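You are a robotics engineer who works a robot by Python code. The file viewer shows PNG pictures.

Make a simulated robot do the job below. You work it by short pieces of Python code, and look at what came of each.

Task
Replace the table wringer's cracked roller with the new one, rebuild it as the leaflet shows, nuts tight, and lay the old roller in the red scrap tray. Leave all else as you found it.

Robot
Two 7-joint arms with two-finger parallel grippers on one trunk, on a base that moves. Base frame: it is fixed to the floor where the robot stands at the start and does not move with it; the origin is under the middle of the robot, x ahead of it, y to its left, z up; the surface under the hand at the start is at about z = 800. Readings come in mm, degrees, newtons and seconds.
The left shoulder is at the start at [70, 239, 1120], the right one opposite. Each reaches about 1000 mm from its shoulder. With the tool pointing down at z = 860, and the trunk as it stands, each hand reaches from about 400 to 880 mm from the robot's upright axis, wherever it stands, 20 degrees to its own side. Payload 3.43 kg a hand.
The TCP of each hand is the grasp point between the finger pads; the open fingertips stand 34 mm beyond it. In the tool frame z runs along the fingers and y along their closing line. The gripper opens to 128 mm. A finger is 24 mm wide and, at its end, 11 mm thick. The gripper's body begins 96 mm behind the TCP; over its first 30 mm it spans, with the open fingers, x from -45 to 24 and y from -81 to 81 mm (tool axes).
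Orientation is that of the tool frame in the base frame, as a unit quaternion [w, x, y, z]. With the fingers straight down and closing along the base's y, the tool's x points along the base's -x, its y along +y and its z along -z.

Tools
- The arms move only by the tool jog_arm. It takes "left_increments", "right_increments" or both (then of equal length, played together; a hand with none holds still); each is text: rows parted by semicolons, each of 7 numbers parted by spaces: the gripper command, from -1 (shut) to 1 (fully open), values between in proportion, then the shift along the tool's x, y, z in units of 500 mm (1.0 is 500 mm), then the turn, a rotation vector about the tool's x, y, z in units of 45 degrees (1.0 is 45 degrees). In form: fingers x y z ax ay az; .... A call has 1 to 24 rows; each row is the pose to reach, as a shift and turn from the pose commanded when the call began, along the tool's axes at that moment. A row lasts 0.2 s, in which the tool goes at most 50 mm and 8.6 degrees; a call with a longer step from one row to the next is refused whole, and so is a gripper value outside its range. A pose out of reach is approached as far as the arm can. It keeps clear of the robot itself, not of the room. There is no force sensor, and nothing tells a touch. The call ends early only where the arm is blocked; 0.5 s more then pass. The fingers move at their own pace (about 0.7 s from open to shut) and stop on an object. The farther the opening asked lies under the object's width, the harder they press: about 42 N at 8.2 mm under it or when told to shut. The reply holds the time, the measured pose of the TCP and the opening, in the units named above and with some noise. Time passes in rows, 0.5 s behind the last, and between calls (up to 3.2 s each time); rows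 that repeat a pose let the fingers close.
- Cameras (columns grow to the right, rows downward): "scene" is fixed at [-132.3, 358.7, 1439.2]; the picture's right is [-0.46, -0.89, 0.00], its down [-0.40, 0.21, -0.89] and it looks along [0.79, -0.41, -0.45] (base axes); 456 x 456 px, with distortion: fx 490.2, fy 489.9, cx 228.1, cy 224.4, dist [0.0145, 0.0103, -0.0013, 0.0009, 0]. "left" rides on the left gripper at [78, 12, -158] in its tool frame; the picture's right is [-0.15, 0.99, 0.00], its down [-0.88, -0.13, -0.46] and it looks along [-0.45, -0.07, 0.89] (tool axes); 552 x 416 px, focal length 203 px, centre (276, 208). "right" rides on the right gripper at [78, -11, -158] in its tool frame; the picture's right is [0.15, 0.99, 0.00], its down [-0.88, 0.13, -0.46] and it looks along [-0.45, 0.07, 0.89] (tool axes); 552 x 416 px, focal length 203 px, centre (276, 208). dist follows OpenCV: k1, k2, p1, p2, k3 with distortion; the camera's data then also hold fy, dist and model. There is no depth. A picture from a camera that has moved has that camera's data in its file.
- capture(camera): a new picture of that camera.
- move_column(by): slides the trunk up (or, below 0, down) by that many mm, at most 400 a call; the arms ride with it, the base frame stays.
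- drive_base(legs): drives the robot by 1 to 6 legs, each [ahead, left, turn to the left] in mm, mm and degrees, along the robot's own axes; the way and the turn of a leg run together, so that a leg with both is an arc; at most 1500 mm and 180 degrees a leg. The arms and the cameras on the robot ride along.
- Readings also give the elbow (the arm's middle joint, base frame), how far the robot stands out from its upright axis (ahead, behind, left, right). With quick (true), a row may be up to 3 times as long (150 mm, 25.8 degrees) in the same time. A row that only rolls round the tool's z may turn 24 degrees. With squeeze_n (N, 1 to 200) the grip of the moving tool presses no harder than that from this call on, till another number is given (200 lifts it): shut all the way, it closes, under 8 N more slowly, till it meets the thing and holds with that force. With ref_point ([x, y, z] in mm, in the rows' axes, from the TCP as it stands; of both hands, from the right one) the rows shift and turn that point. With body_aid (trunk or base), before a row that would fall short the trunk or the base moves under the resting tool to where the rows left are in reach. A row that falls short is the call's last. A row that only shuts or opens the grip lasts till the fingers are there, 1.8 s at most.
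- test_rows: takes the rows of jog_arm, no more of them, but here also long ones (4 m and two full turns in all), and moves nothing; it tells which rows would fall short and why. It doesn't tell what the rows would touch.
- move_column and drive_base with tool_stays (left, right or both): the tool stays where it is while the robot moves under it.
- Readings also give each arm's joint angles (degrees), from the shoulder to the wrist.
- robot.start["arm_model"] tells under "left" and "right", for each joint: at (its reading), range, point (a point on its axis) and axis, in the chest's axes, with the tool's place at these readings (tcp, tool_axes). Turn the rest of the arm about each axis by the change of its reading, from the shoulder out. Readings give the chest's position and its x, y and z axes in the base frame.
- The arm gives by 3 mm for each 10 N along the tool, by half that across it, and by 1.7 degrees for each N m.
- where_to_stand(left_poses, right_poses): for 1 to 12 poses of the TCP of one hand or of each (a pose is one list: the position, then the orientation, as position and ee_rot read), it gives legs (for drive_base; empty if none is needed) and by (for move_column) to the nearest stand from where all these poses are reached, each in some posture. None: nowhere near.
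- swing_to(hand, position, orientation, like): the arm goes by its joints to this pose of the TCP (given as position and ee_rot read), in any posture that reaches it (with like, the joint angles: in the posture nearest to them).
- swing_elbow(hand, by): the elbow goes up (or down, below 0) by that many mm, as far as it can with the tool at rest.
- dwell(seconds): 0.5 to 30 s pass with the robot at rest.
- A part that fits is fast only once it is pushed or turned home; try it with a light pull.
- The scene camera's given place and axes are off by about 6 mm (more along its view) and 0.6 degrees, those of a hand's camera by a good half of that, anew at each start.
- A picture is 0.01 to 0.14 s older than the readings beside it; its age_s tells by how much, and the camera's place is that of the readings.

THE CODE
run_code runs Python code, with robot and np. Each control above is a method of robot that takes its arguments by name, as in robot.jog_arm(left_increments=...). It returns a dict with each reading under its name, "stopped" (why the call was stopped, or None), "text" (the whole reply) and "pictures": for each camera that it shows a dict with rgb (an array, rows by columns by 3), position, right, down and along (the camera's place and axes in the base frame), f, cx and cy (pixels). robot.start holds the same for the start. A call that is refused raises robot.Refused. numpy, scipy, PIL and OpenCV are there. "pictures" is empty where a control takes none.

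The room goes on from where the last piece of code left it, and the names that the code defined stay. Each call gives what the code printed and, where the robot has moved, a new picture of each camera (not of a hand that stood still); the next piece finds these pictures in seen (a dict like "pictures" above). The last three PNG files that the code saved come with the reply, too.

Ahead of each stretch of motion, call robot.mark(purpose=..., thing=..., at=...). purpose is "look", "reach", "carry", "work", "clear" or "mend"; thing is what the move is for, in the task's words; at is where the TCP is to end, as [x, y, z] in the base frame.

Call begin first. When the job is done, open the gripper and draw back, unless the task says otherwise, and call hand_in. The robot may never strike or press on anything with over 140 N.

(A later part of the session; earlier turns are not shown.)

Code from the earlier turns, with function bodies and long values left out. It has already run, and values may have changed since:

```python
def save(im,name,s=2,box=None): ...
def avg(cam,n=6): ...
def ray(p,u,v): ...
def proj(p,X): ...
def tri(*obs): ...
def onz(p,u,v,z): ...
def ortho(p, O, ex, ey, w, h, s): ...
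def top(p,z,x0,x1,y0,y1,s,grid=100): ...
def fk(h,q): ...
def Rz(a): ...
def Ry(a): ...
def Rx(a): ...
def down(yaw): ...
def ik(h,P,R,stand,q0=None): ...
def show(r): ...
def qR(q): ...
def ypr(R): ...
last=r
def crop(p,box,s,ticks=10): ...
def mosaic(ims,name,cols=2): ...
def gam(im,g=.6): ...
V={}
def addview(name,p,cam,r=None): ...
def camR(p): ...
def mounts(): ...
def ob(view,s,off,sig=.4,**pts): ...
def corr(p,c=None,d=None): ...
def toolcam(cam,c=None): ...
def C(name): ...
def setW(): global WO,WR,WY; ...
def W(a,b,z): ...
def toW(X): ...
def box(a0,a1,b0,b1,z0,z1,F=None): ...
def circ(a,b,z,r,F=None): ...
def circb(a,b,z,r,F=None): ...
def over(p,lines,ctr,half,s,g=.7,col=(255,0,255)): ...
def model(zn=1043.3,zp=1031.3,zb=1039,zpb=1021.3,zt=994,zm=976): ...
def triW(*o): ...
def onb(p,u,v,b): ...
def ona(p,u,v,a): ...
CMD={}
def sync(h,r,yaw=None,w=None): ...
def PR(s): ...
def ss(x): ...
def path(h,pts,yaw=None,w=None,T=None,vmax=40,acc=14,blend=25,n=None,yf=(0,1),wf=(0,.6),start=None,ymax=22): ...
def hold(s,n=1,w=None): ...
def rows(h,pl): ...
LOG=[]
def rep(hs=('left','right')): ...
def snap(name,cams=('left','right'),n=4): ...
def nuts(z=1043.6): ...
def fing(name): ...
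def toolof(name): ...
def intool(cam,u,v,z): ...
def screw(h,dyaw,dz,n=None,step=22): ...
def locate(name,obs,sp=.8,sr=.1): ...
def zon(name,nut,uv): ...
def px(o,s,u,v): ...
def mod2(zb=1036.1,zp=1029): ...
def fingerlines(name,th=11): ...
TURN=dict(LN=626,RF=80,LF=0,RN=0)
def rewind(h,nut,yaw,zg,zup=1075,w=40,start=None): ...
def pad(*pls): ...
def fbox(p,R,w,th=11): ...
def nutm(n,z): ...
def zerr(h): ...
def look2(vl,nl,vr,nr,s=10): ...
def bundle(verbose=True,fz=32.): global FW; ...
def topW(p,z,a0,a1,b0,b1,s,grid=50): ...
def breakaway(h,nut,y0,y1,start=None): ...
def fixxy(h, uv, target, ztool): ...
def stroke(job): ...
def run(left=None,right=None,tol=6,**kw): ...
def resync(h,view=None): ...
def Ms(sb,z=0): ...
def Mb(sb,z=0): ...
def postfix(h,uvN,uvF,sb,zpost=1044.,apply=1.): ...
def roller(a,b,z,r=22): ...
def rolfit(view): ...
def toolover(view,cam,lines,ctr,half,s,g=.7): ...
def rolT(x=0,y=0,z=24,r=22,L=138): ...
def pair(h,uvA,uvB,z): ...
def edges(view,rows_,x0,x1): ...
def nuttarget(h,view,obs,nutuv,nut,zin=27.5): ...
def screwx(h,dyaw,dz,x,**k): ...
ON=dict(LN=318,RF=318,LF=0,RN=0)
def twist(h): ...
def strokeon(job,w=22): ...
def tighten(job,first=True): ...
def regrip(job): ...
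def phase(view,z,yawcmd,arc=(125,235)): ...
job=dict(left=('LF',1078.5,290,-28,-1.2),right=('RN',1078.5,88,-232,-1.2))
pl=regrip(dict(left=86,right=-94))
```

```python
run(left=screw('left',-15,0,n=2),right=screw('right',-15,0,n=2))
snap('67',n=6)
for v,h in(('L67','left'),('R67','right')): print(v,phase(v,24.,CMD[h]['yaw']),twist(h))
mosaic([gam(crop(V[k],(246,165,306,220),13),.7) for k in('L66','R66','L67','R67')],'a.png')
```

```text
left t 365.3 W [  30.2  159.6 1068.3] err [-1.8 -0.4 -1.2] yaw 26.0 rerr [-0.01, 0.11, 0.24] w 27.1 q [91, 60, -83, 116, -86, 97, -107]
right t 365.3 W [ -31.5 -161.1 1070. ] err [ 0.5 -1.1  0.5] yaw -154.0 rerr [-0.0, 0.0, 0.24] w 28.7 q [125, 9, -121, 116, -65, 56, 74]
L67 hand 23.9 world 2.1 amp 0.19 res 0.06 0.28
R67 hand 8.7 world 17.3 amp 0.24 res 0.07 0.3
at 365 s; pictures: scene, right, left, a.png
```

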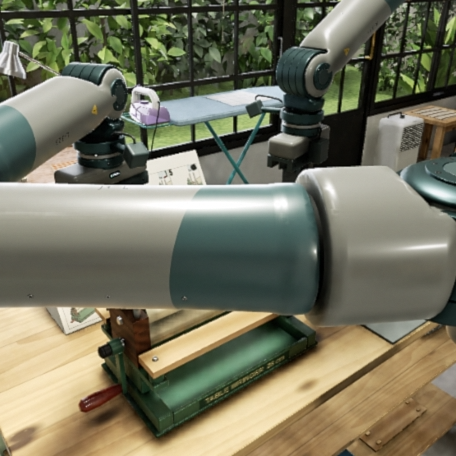

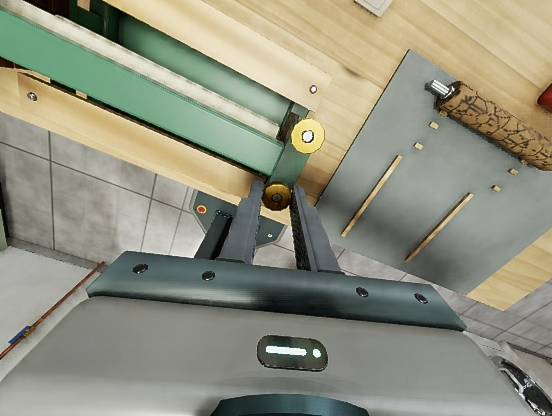

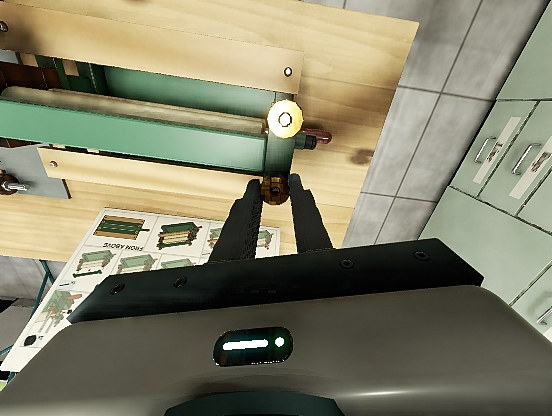

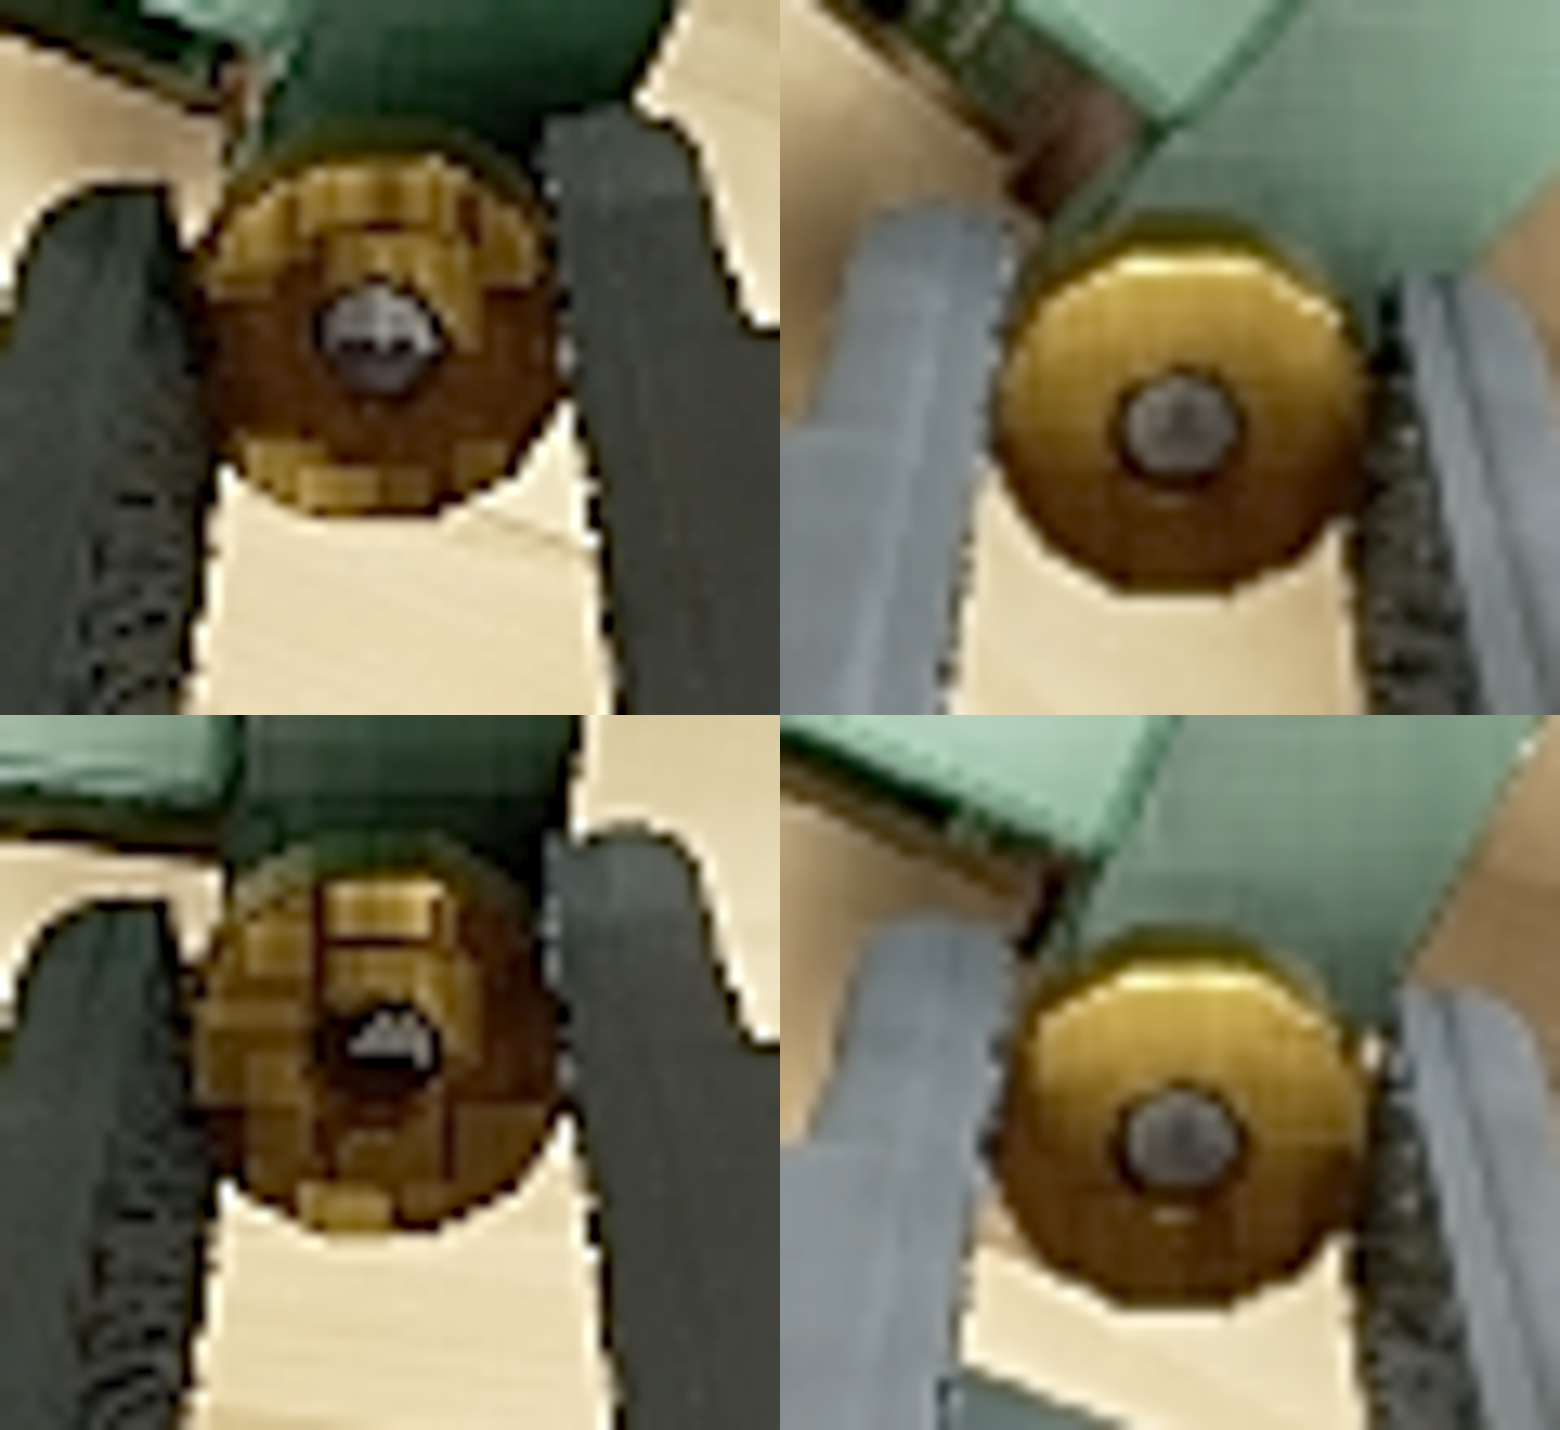

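```python
def chk(tag,hs,n=6):
    snap(tag,cams=hs,n=n)
    for h in hs: print(tag,h,phase(h[0].upper()+tag,24.,CMD[h]['yaw']),'twist',twist(h),'w',last[h+'_grip_width'])
run(left=screw('left',-15,0,n=2),right=screw('right',-15,0,n=2),quiet=True)
ON['LF']+=30;ON['RN']+=30
chk('68',('left','right'))
mosaic([gam(crop(V[k],(246,165,306,220),13),.7) for k in('L67','R67','L68','R68')],'a.png')
```

```text
68 left hand 22.8 world 18.2 amp 0.23 res 0.05 twist 0.4 w 27.1
68 right hand 9.7 world 1.3 amp 0.21 res 0.06 twist 0.41 w 28.7
at 367 s; pictures: scene, right, left, a.png
```

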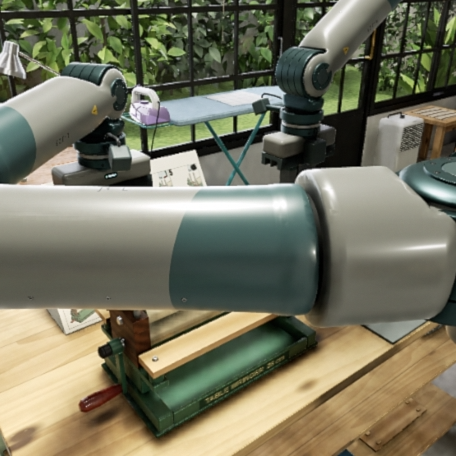

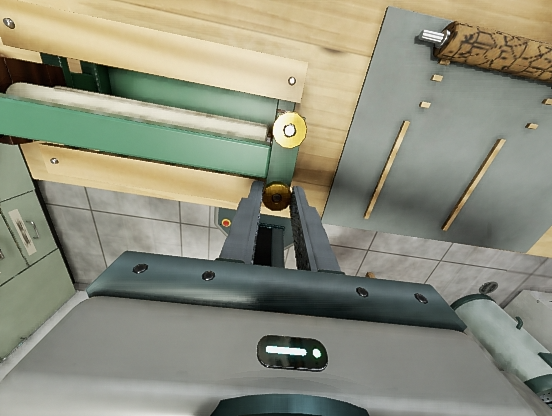

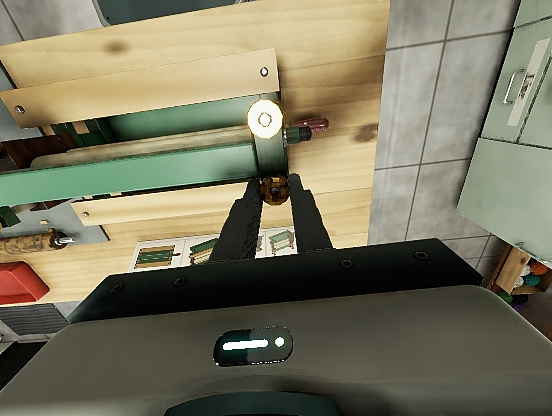

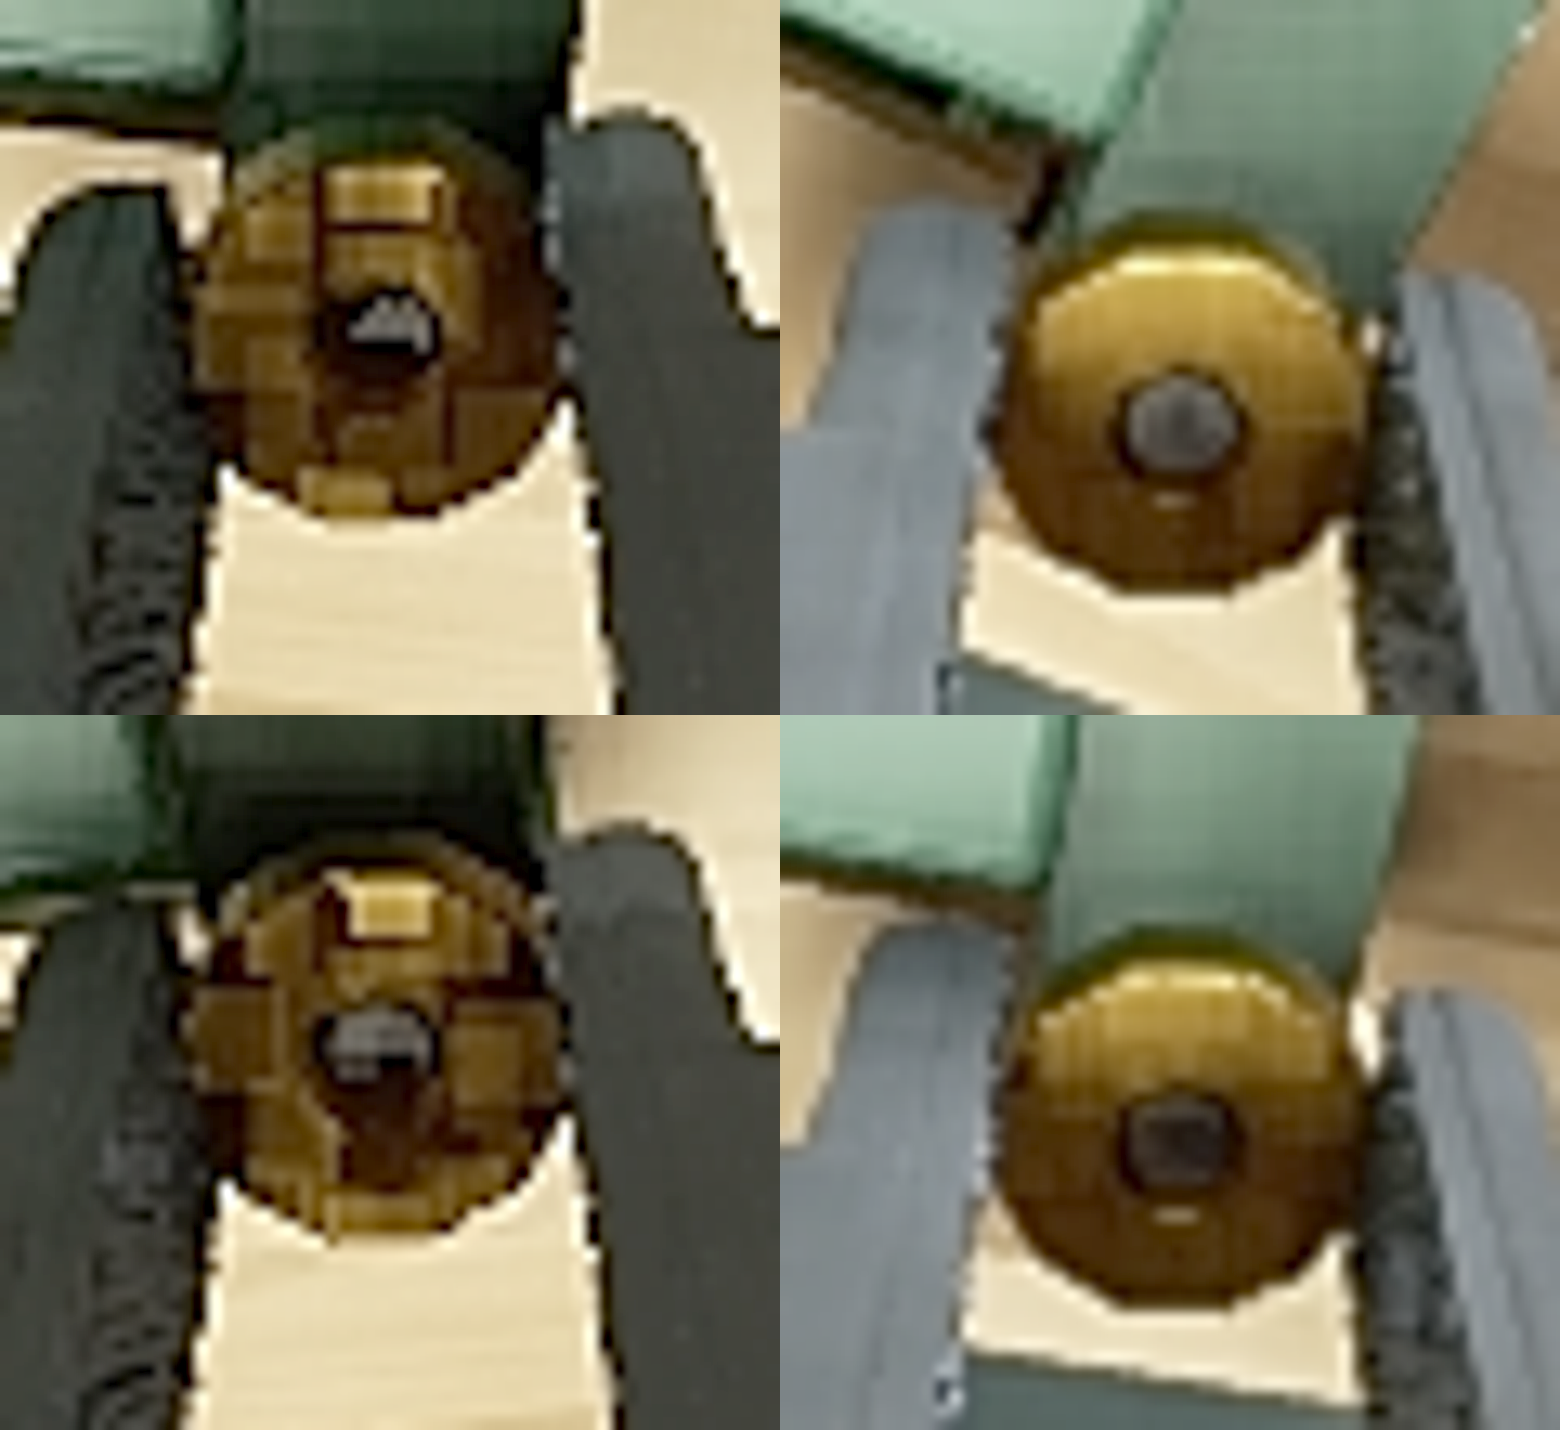

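```python
pl=regrip(dict(left=88,right=-92))
run(**{h:p+screw(p[-1],-62,0,n=6) for h,p in pl.items()},quiet=True)
chk('69',('left','right'))
run(left=screw('left',-15,0,n=2),right=screw('right',-15,0,n=2),quiet=True)
ON['LF']+=77;ON['RN']+=77
chk('70',('left','right'))
mosaic([gam(crop(V[k],(246,165,306,220),13),.7) for k in('L69','R69','L70','R70')],'a.png')
```

```text
69 left hand 6.6 world 19.4 amp 0.28 res 0.07 twist 0.68 w 27.2
69 right hand 4.8 world 21.2 amp 0.26 res 0.06 twist 1.32 w 26.5
70 left hand 4.5 world 6.5 amp 0.27 res 0.06 twist 1.16 w 27.0
70 right hand 6.8 world 4.2 amp 0.19 res 0.06 twist 1.23 w 27.0
at 372 s; pictures: scene, a.png
```

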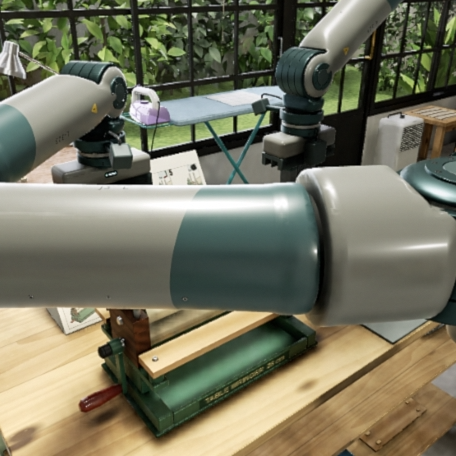

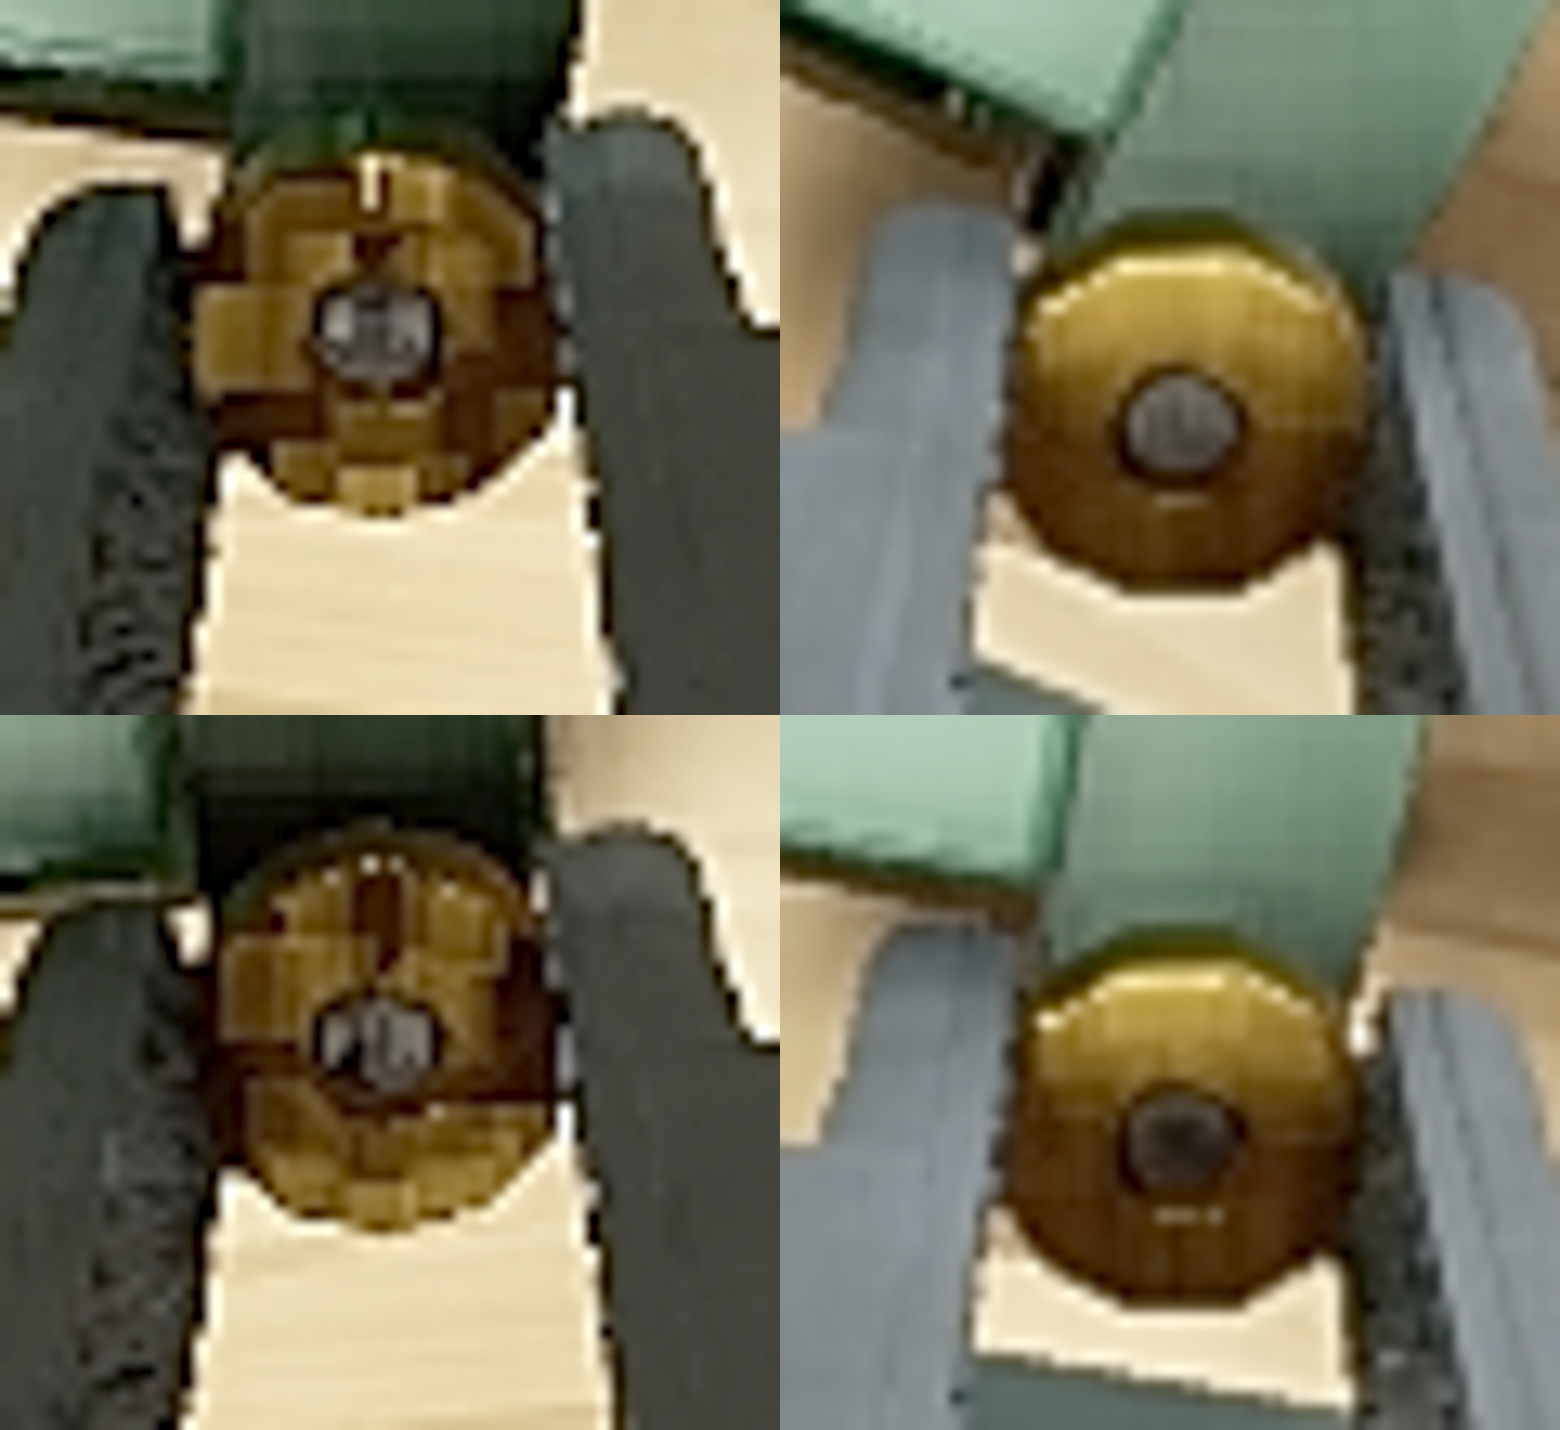

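```python
print(V['L50'].keys())
for k in V:
    try: n=int(k[1:])
    except: continue
    if k[0] in 'LR' and 48<=n<=70:
        p,R=toolof(k);y=ypr(R)[0]
        s=''
        if p[2]<1073 and p[2]>1060: s=phase(k,24.,y)
        print(k,toW(p).round(1),'yaw %.1f'%y,s)
print(len(LOG));print(LOG[-1])
```

```text
dict_keys(['position', 'right', 'down', 'along', 'f', 'cx', 'cy', 'age_s', 'rgb', 'cam', 'tp', 'tR', 'w'])
L48 [   0.1  267.8 1110.4] yaw 99.7 
R48 [   0.2   -1.1 1049.1] yaw -80.0 
L49 [ -32.   161.1 1091.8] yaw -72.3 
R49 [ -75.8 -340.9  875.4] yaw 59.9 
L50 [ -32.1  158.9 1080.4] yaw -72.3 
R50 [  31.4 -160.1 1091.5] yaw 78.1 
L51 [ -32.2  160.5 1077. ] yaw -31.3 
R51 [  31.6 -162.4 1077.5] yaw 119.0 
L52 [ -33.1  163.3 1068.2] yaw 164.5 hand 9.9 world 4.6 amp 0.16 res 0.08
R52 [  32.7 -163.2 1068.9] yaw 164.7 hand 16.0 world 28.6 amp 0.17 res 0.11
L53 [ -31.7  161.5 1069.2] yaw 144.4 hand 9.7 world 14.7 amp 0.15 res 0.06
R53 [  33.3 -161.1 1067.9] yaw 144.6 hand 9.9 world 14.7 amp 0.22 res 0.10
L54 [ -31.2  161.6 1069.7] yaw 112.8 hand 10.3 world 12.5 amp 0.08 res 0.10
R54 [  31.6 -162.4 1067.8] yaw 112.7 hand 25.2 world 27.5 amp 0.22 res 0.08
L55 [ -33.5  161.5 1068.7] yaw 174.0 hand 10.1 world 14.0 amp 0.15 res 0.10
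R55 [  33.1 -161.6 1070.1] yaw 172.2 hand 25.1 world 27.2 amp 0.12 res 0.09
L56 [ -32.   162.8 1068.7] yaw 129.0 hand 24.6 world 14.5 amp 0.19 res 0.10
R56 [  32.2 -163.4 1069.1] yaw 127.4 hand 9.4 world 28.0 amp 0.11 res 0.12
L57 [-77.3 299.8 867.9] yaw -80.1 
R57 [-125.9 -340.   873.7] yaw 60.0 
L58 [-76.1 302.3 841.2] yaw -80.2 
R58 [-127.9 -339.4  848.2] yaw 60.0 
L59 [  31.6  160.7 1090.4] yaw -70.0 
R59 [ -31.8 -160.7 1090.3] yaw 87.9 
L60 [  31.3  162.3 1079.6] yaw -70.1 
R60 [ -32.  -162.3 1076.6] yaw 88.1 
L61 [  31.   160.4 1079.5] yaw -28.0 
R61 [ -31.4 -162.1 1075.6] yaw 129.9 
L62 [  32.3  159.5 1077.4] yaw -28.1 
R62 [ -32.5 -162.4 1076.8] yaw 127.8 
L63 [  32.1  160.7 1077. ] yaw 87.9 
R63 [ -30.9 -161.6 1076.8] yaw -91.8 
L64 [  33.1  161.2 1069.7] yaw 11.2 hand 23.2 world 18.0 amp 0.12 res 0.11
R64 [ -31.7 -162.  1068.4] yaw -168.8 hand 22.5 world 18.7 amp 0.27 res 0.07
L65 [  32.5  162.1 1070.1] yaw 86.0 hand 7.5 world 18.5 amp 0.15 res 0.06
R65 [ -31.  -159.9 1069.5] yaw -93.8 hand 4.8 world 21.4 amp 0.17 res 0.11
L66 [  32.2  161.  1068.3] yaw 41.2 hand 27.0 world 14.2 amp 0.21 res 0.09
R66 [ -30.9 -162.4 1068.6] yaw -138.5 hand 9.1 world 2.4 amp 0.17 res 0.08
L67 [  32.4  160.6 1067.9] yaw 26.3 hand 23.9 world 2.4 amp 0.19 res 0.06
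R67 [ -30.3 -161.7 1068.6] yaw -153.6 hand 8.7 world 17.7 amp 0.24 res 0.07
L68 [  32.8  160.7 1069. ] yaw 11.4 hand 22.8 world 18.7 amp 0.23 res 0.05
R68 [ -31.3 -162.2 1070.5] yaw -168.5 hand 9.7 world 1.7 amp 0.21 res 0.06
L69 [  32.6  161.2 1071.1] yaw 26.6 hand 6.6 world 20.1 amp 0.28 res 0.07
R69 [ -30.9 -162.  1069.6] yaw -152.7 hand 4.8 world 22.5 amp 0.26 res 0.06
L70 [  33.1  159.9 1070.8] yaw 12.2 hand 4.5 world 7.7 amp 0.27 res 0.06
R70 [ -32.1 -161.6 1069.3] yaw -167.8 hand 6.8 world 5.4 amp 0.19 res 0.06
100
clock: 371.6
left_position: [516.6, 205.7, 1070.4]
left_ee_rot: [-0.002, -0.106, 0.994, -0.001]
left_grip_width: 27.0
left_joint angles: [90.9, 59.7, -82.2, 116.1, -85.9, 97.5, -121.2]
left_elbow: [259.9, 423.2, 1265.8]
right_position: [511.0, -119.7, 1069.7]
right_ee_rot: [-0.001, 0.994, 0.107, -0.001]
right_grip_width: 27.0
right_joint angles: [125.9, 7.8, -122.3, 116.0, -63.6, 54.1, 86.9]
right_elbow: [522.7, -407.2, 1492.8]
left joints allow a turn about the tool's z of: [50.0, -290.0]
right joints allow a turn about the tool's z of: [120.0, -270.0]
trunk travel left (down, up): [-735.0, 205.0]
robot x, y, heading: [55.0, -215.3, 9.7]
stands out: [583.0, 299.0, 671.0, 348.0]
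chest position: [58.6, -212.0, 1254.2]
chest axes: [[0.985, 0.1726, -0.0036], [-0.1726, 0.985, -0.0021], [0.0032, 0.0027, 1.0]]
at 372 s; pictures: none, as the robot has not moved
```

```python
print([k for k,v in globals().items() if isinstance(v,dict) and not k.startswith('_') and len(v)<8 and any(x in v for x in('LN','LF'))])
pl=regrip(dict(left=88,right=-92))
run(**{h:p+screw(p[-1],-32,0,n=4) for h,p in pl.items()},quiet=True)
chk('71',('left','right'))
run(left=screw('left',-15,0,n=2),right=screw('right',-15,0,n=2),quiet=True)
chk('72',('left','right'))
ON['LF']+=47;ON['RN']+=47
mosaic([gam(crop(V[k],(246,165,306,220),13),.7) for k in('L71','R71','L72','R72')],'a.png')
```

```text
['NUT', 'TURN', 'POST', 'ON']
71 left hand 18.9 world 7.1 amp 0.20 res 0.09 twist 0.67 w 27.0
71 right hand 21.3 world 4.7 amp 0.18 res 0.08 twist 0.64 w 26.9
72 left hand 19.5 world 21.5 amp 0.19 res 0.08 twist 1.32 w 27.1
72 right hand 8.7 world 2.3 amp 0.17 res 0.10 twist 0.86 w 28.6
at 377 s; pictures: scene, right, left, a.png
```

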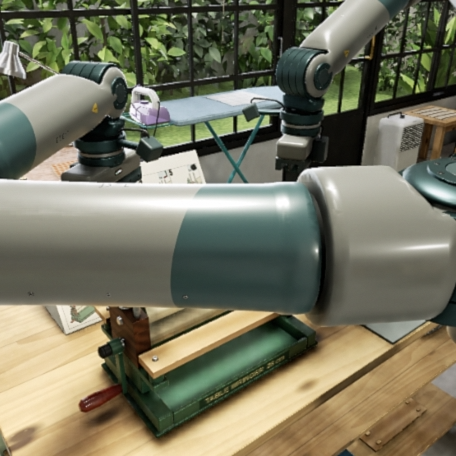

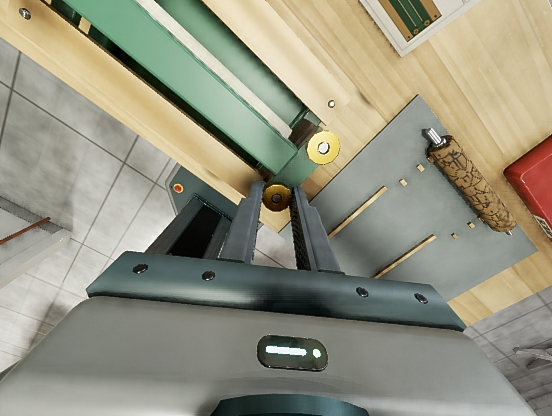

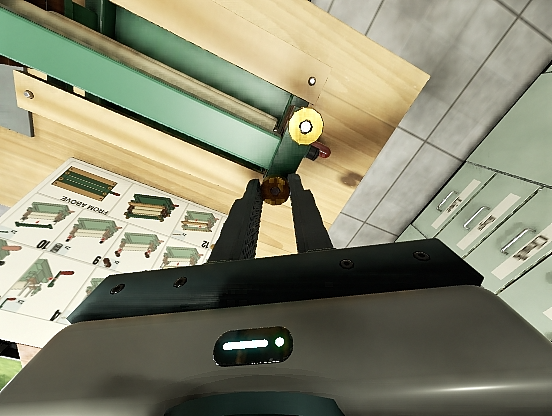

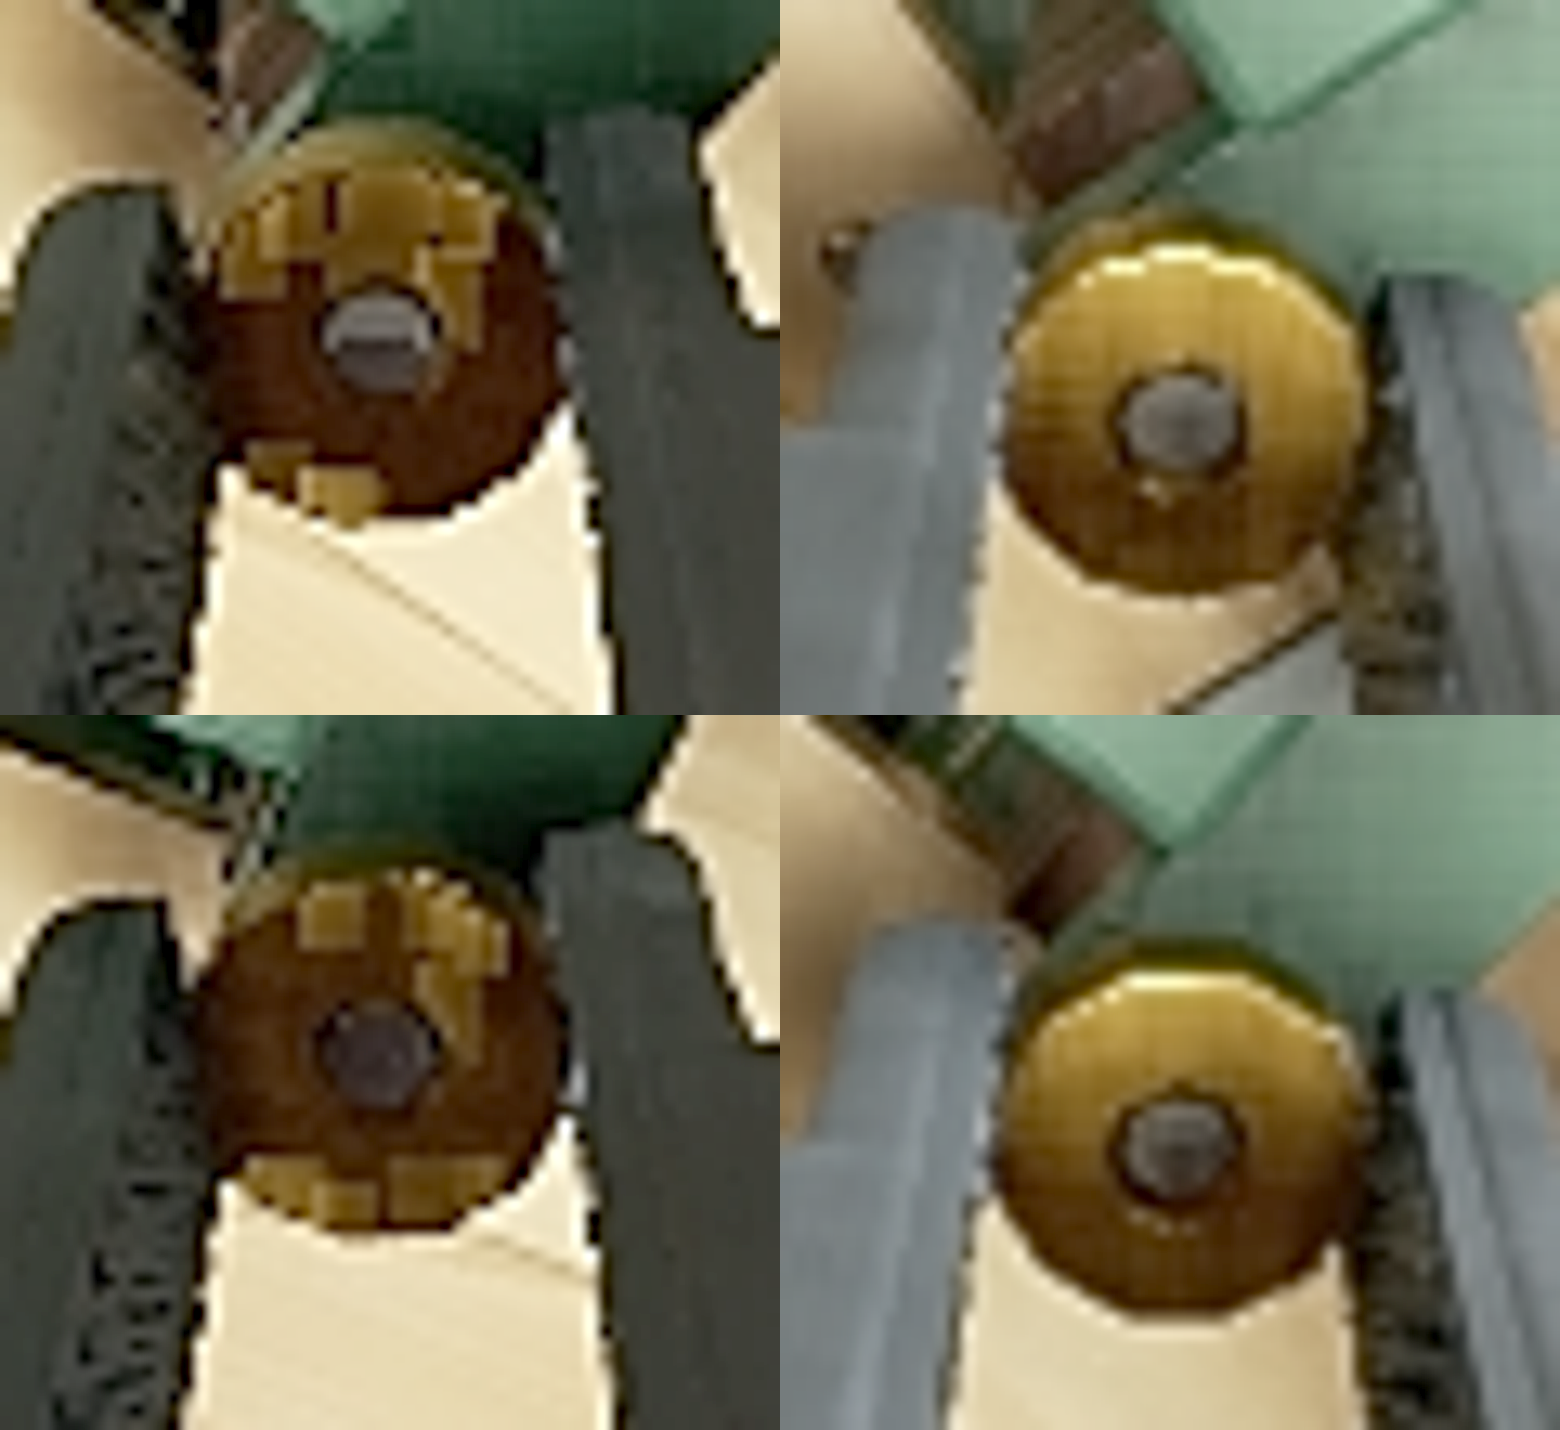

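```python
print(TURN,ON)
for tag in('73','74'):
    run(left=screw('left',-15,0,n=2),right=screw('right',-15,0,n=2),quiet=True)
    chk(tag,('left','right'))
ON['LF']+=30;ON['RN']+=30
mosaic([gam(crop(V[k],(246,165,306,220),13),.7) for k in('L73','R73','L74','R74')],'a.png')
```

```text
{'LN': 1556, 'RF': 1634, 'LF': 1548, 'RN': 1537} {'LN': 1496, 'RF': 1513, 'LF': 1688, 'RN': 1694}
73 left hand 15.2 world 10.8 amp 0.15 res 0.07 twist 1.5 w 27.8
73 right hand 23.9 world 2.1 amp 0.09 res 0.11 twist 0.42 w 28.6
74 left hand 29.9 world 11.1 amp 0.16 res 0.08 twist 0.6 w 28.9
74 right hand 7.6 world 3.4 amp 0.19 res 0.12 twist 0.84 w 26.9
at 379 s; pictures: scene, right, left, a.png
```

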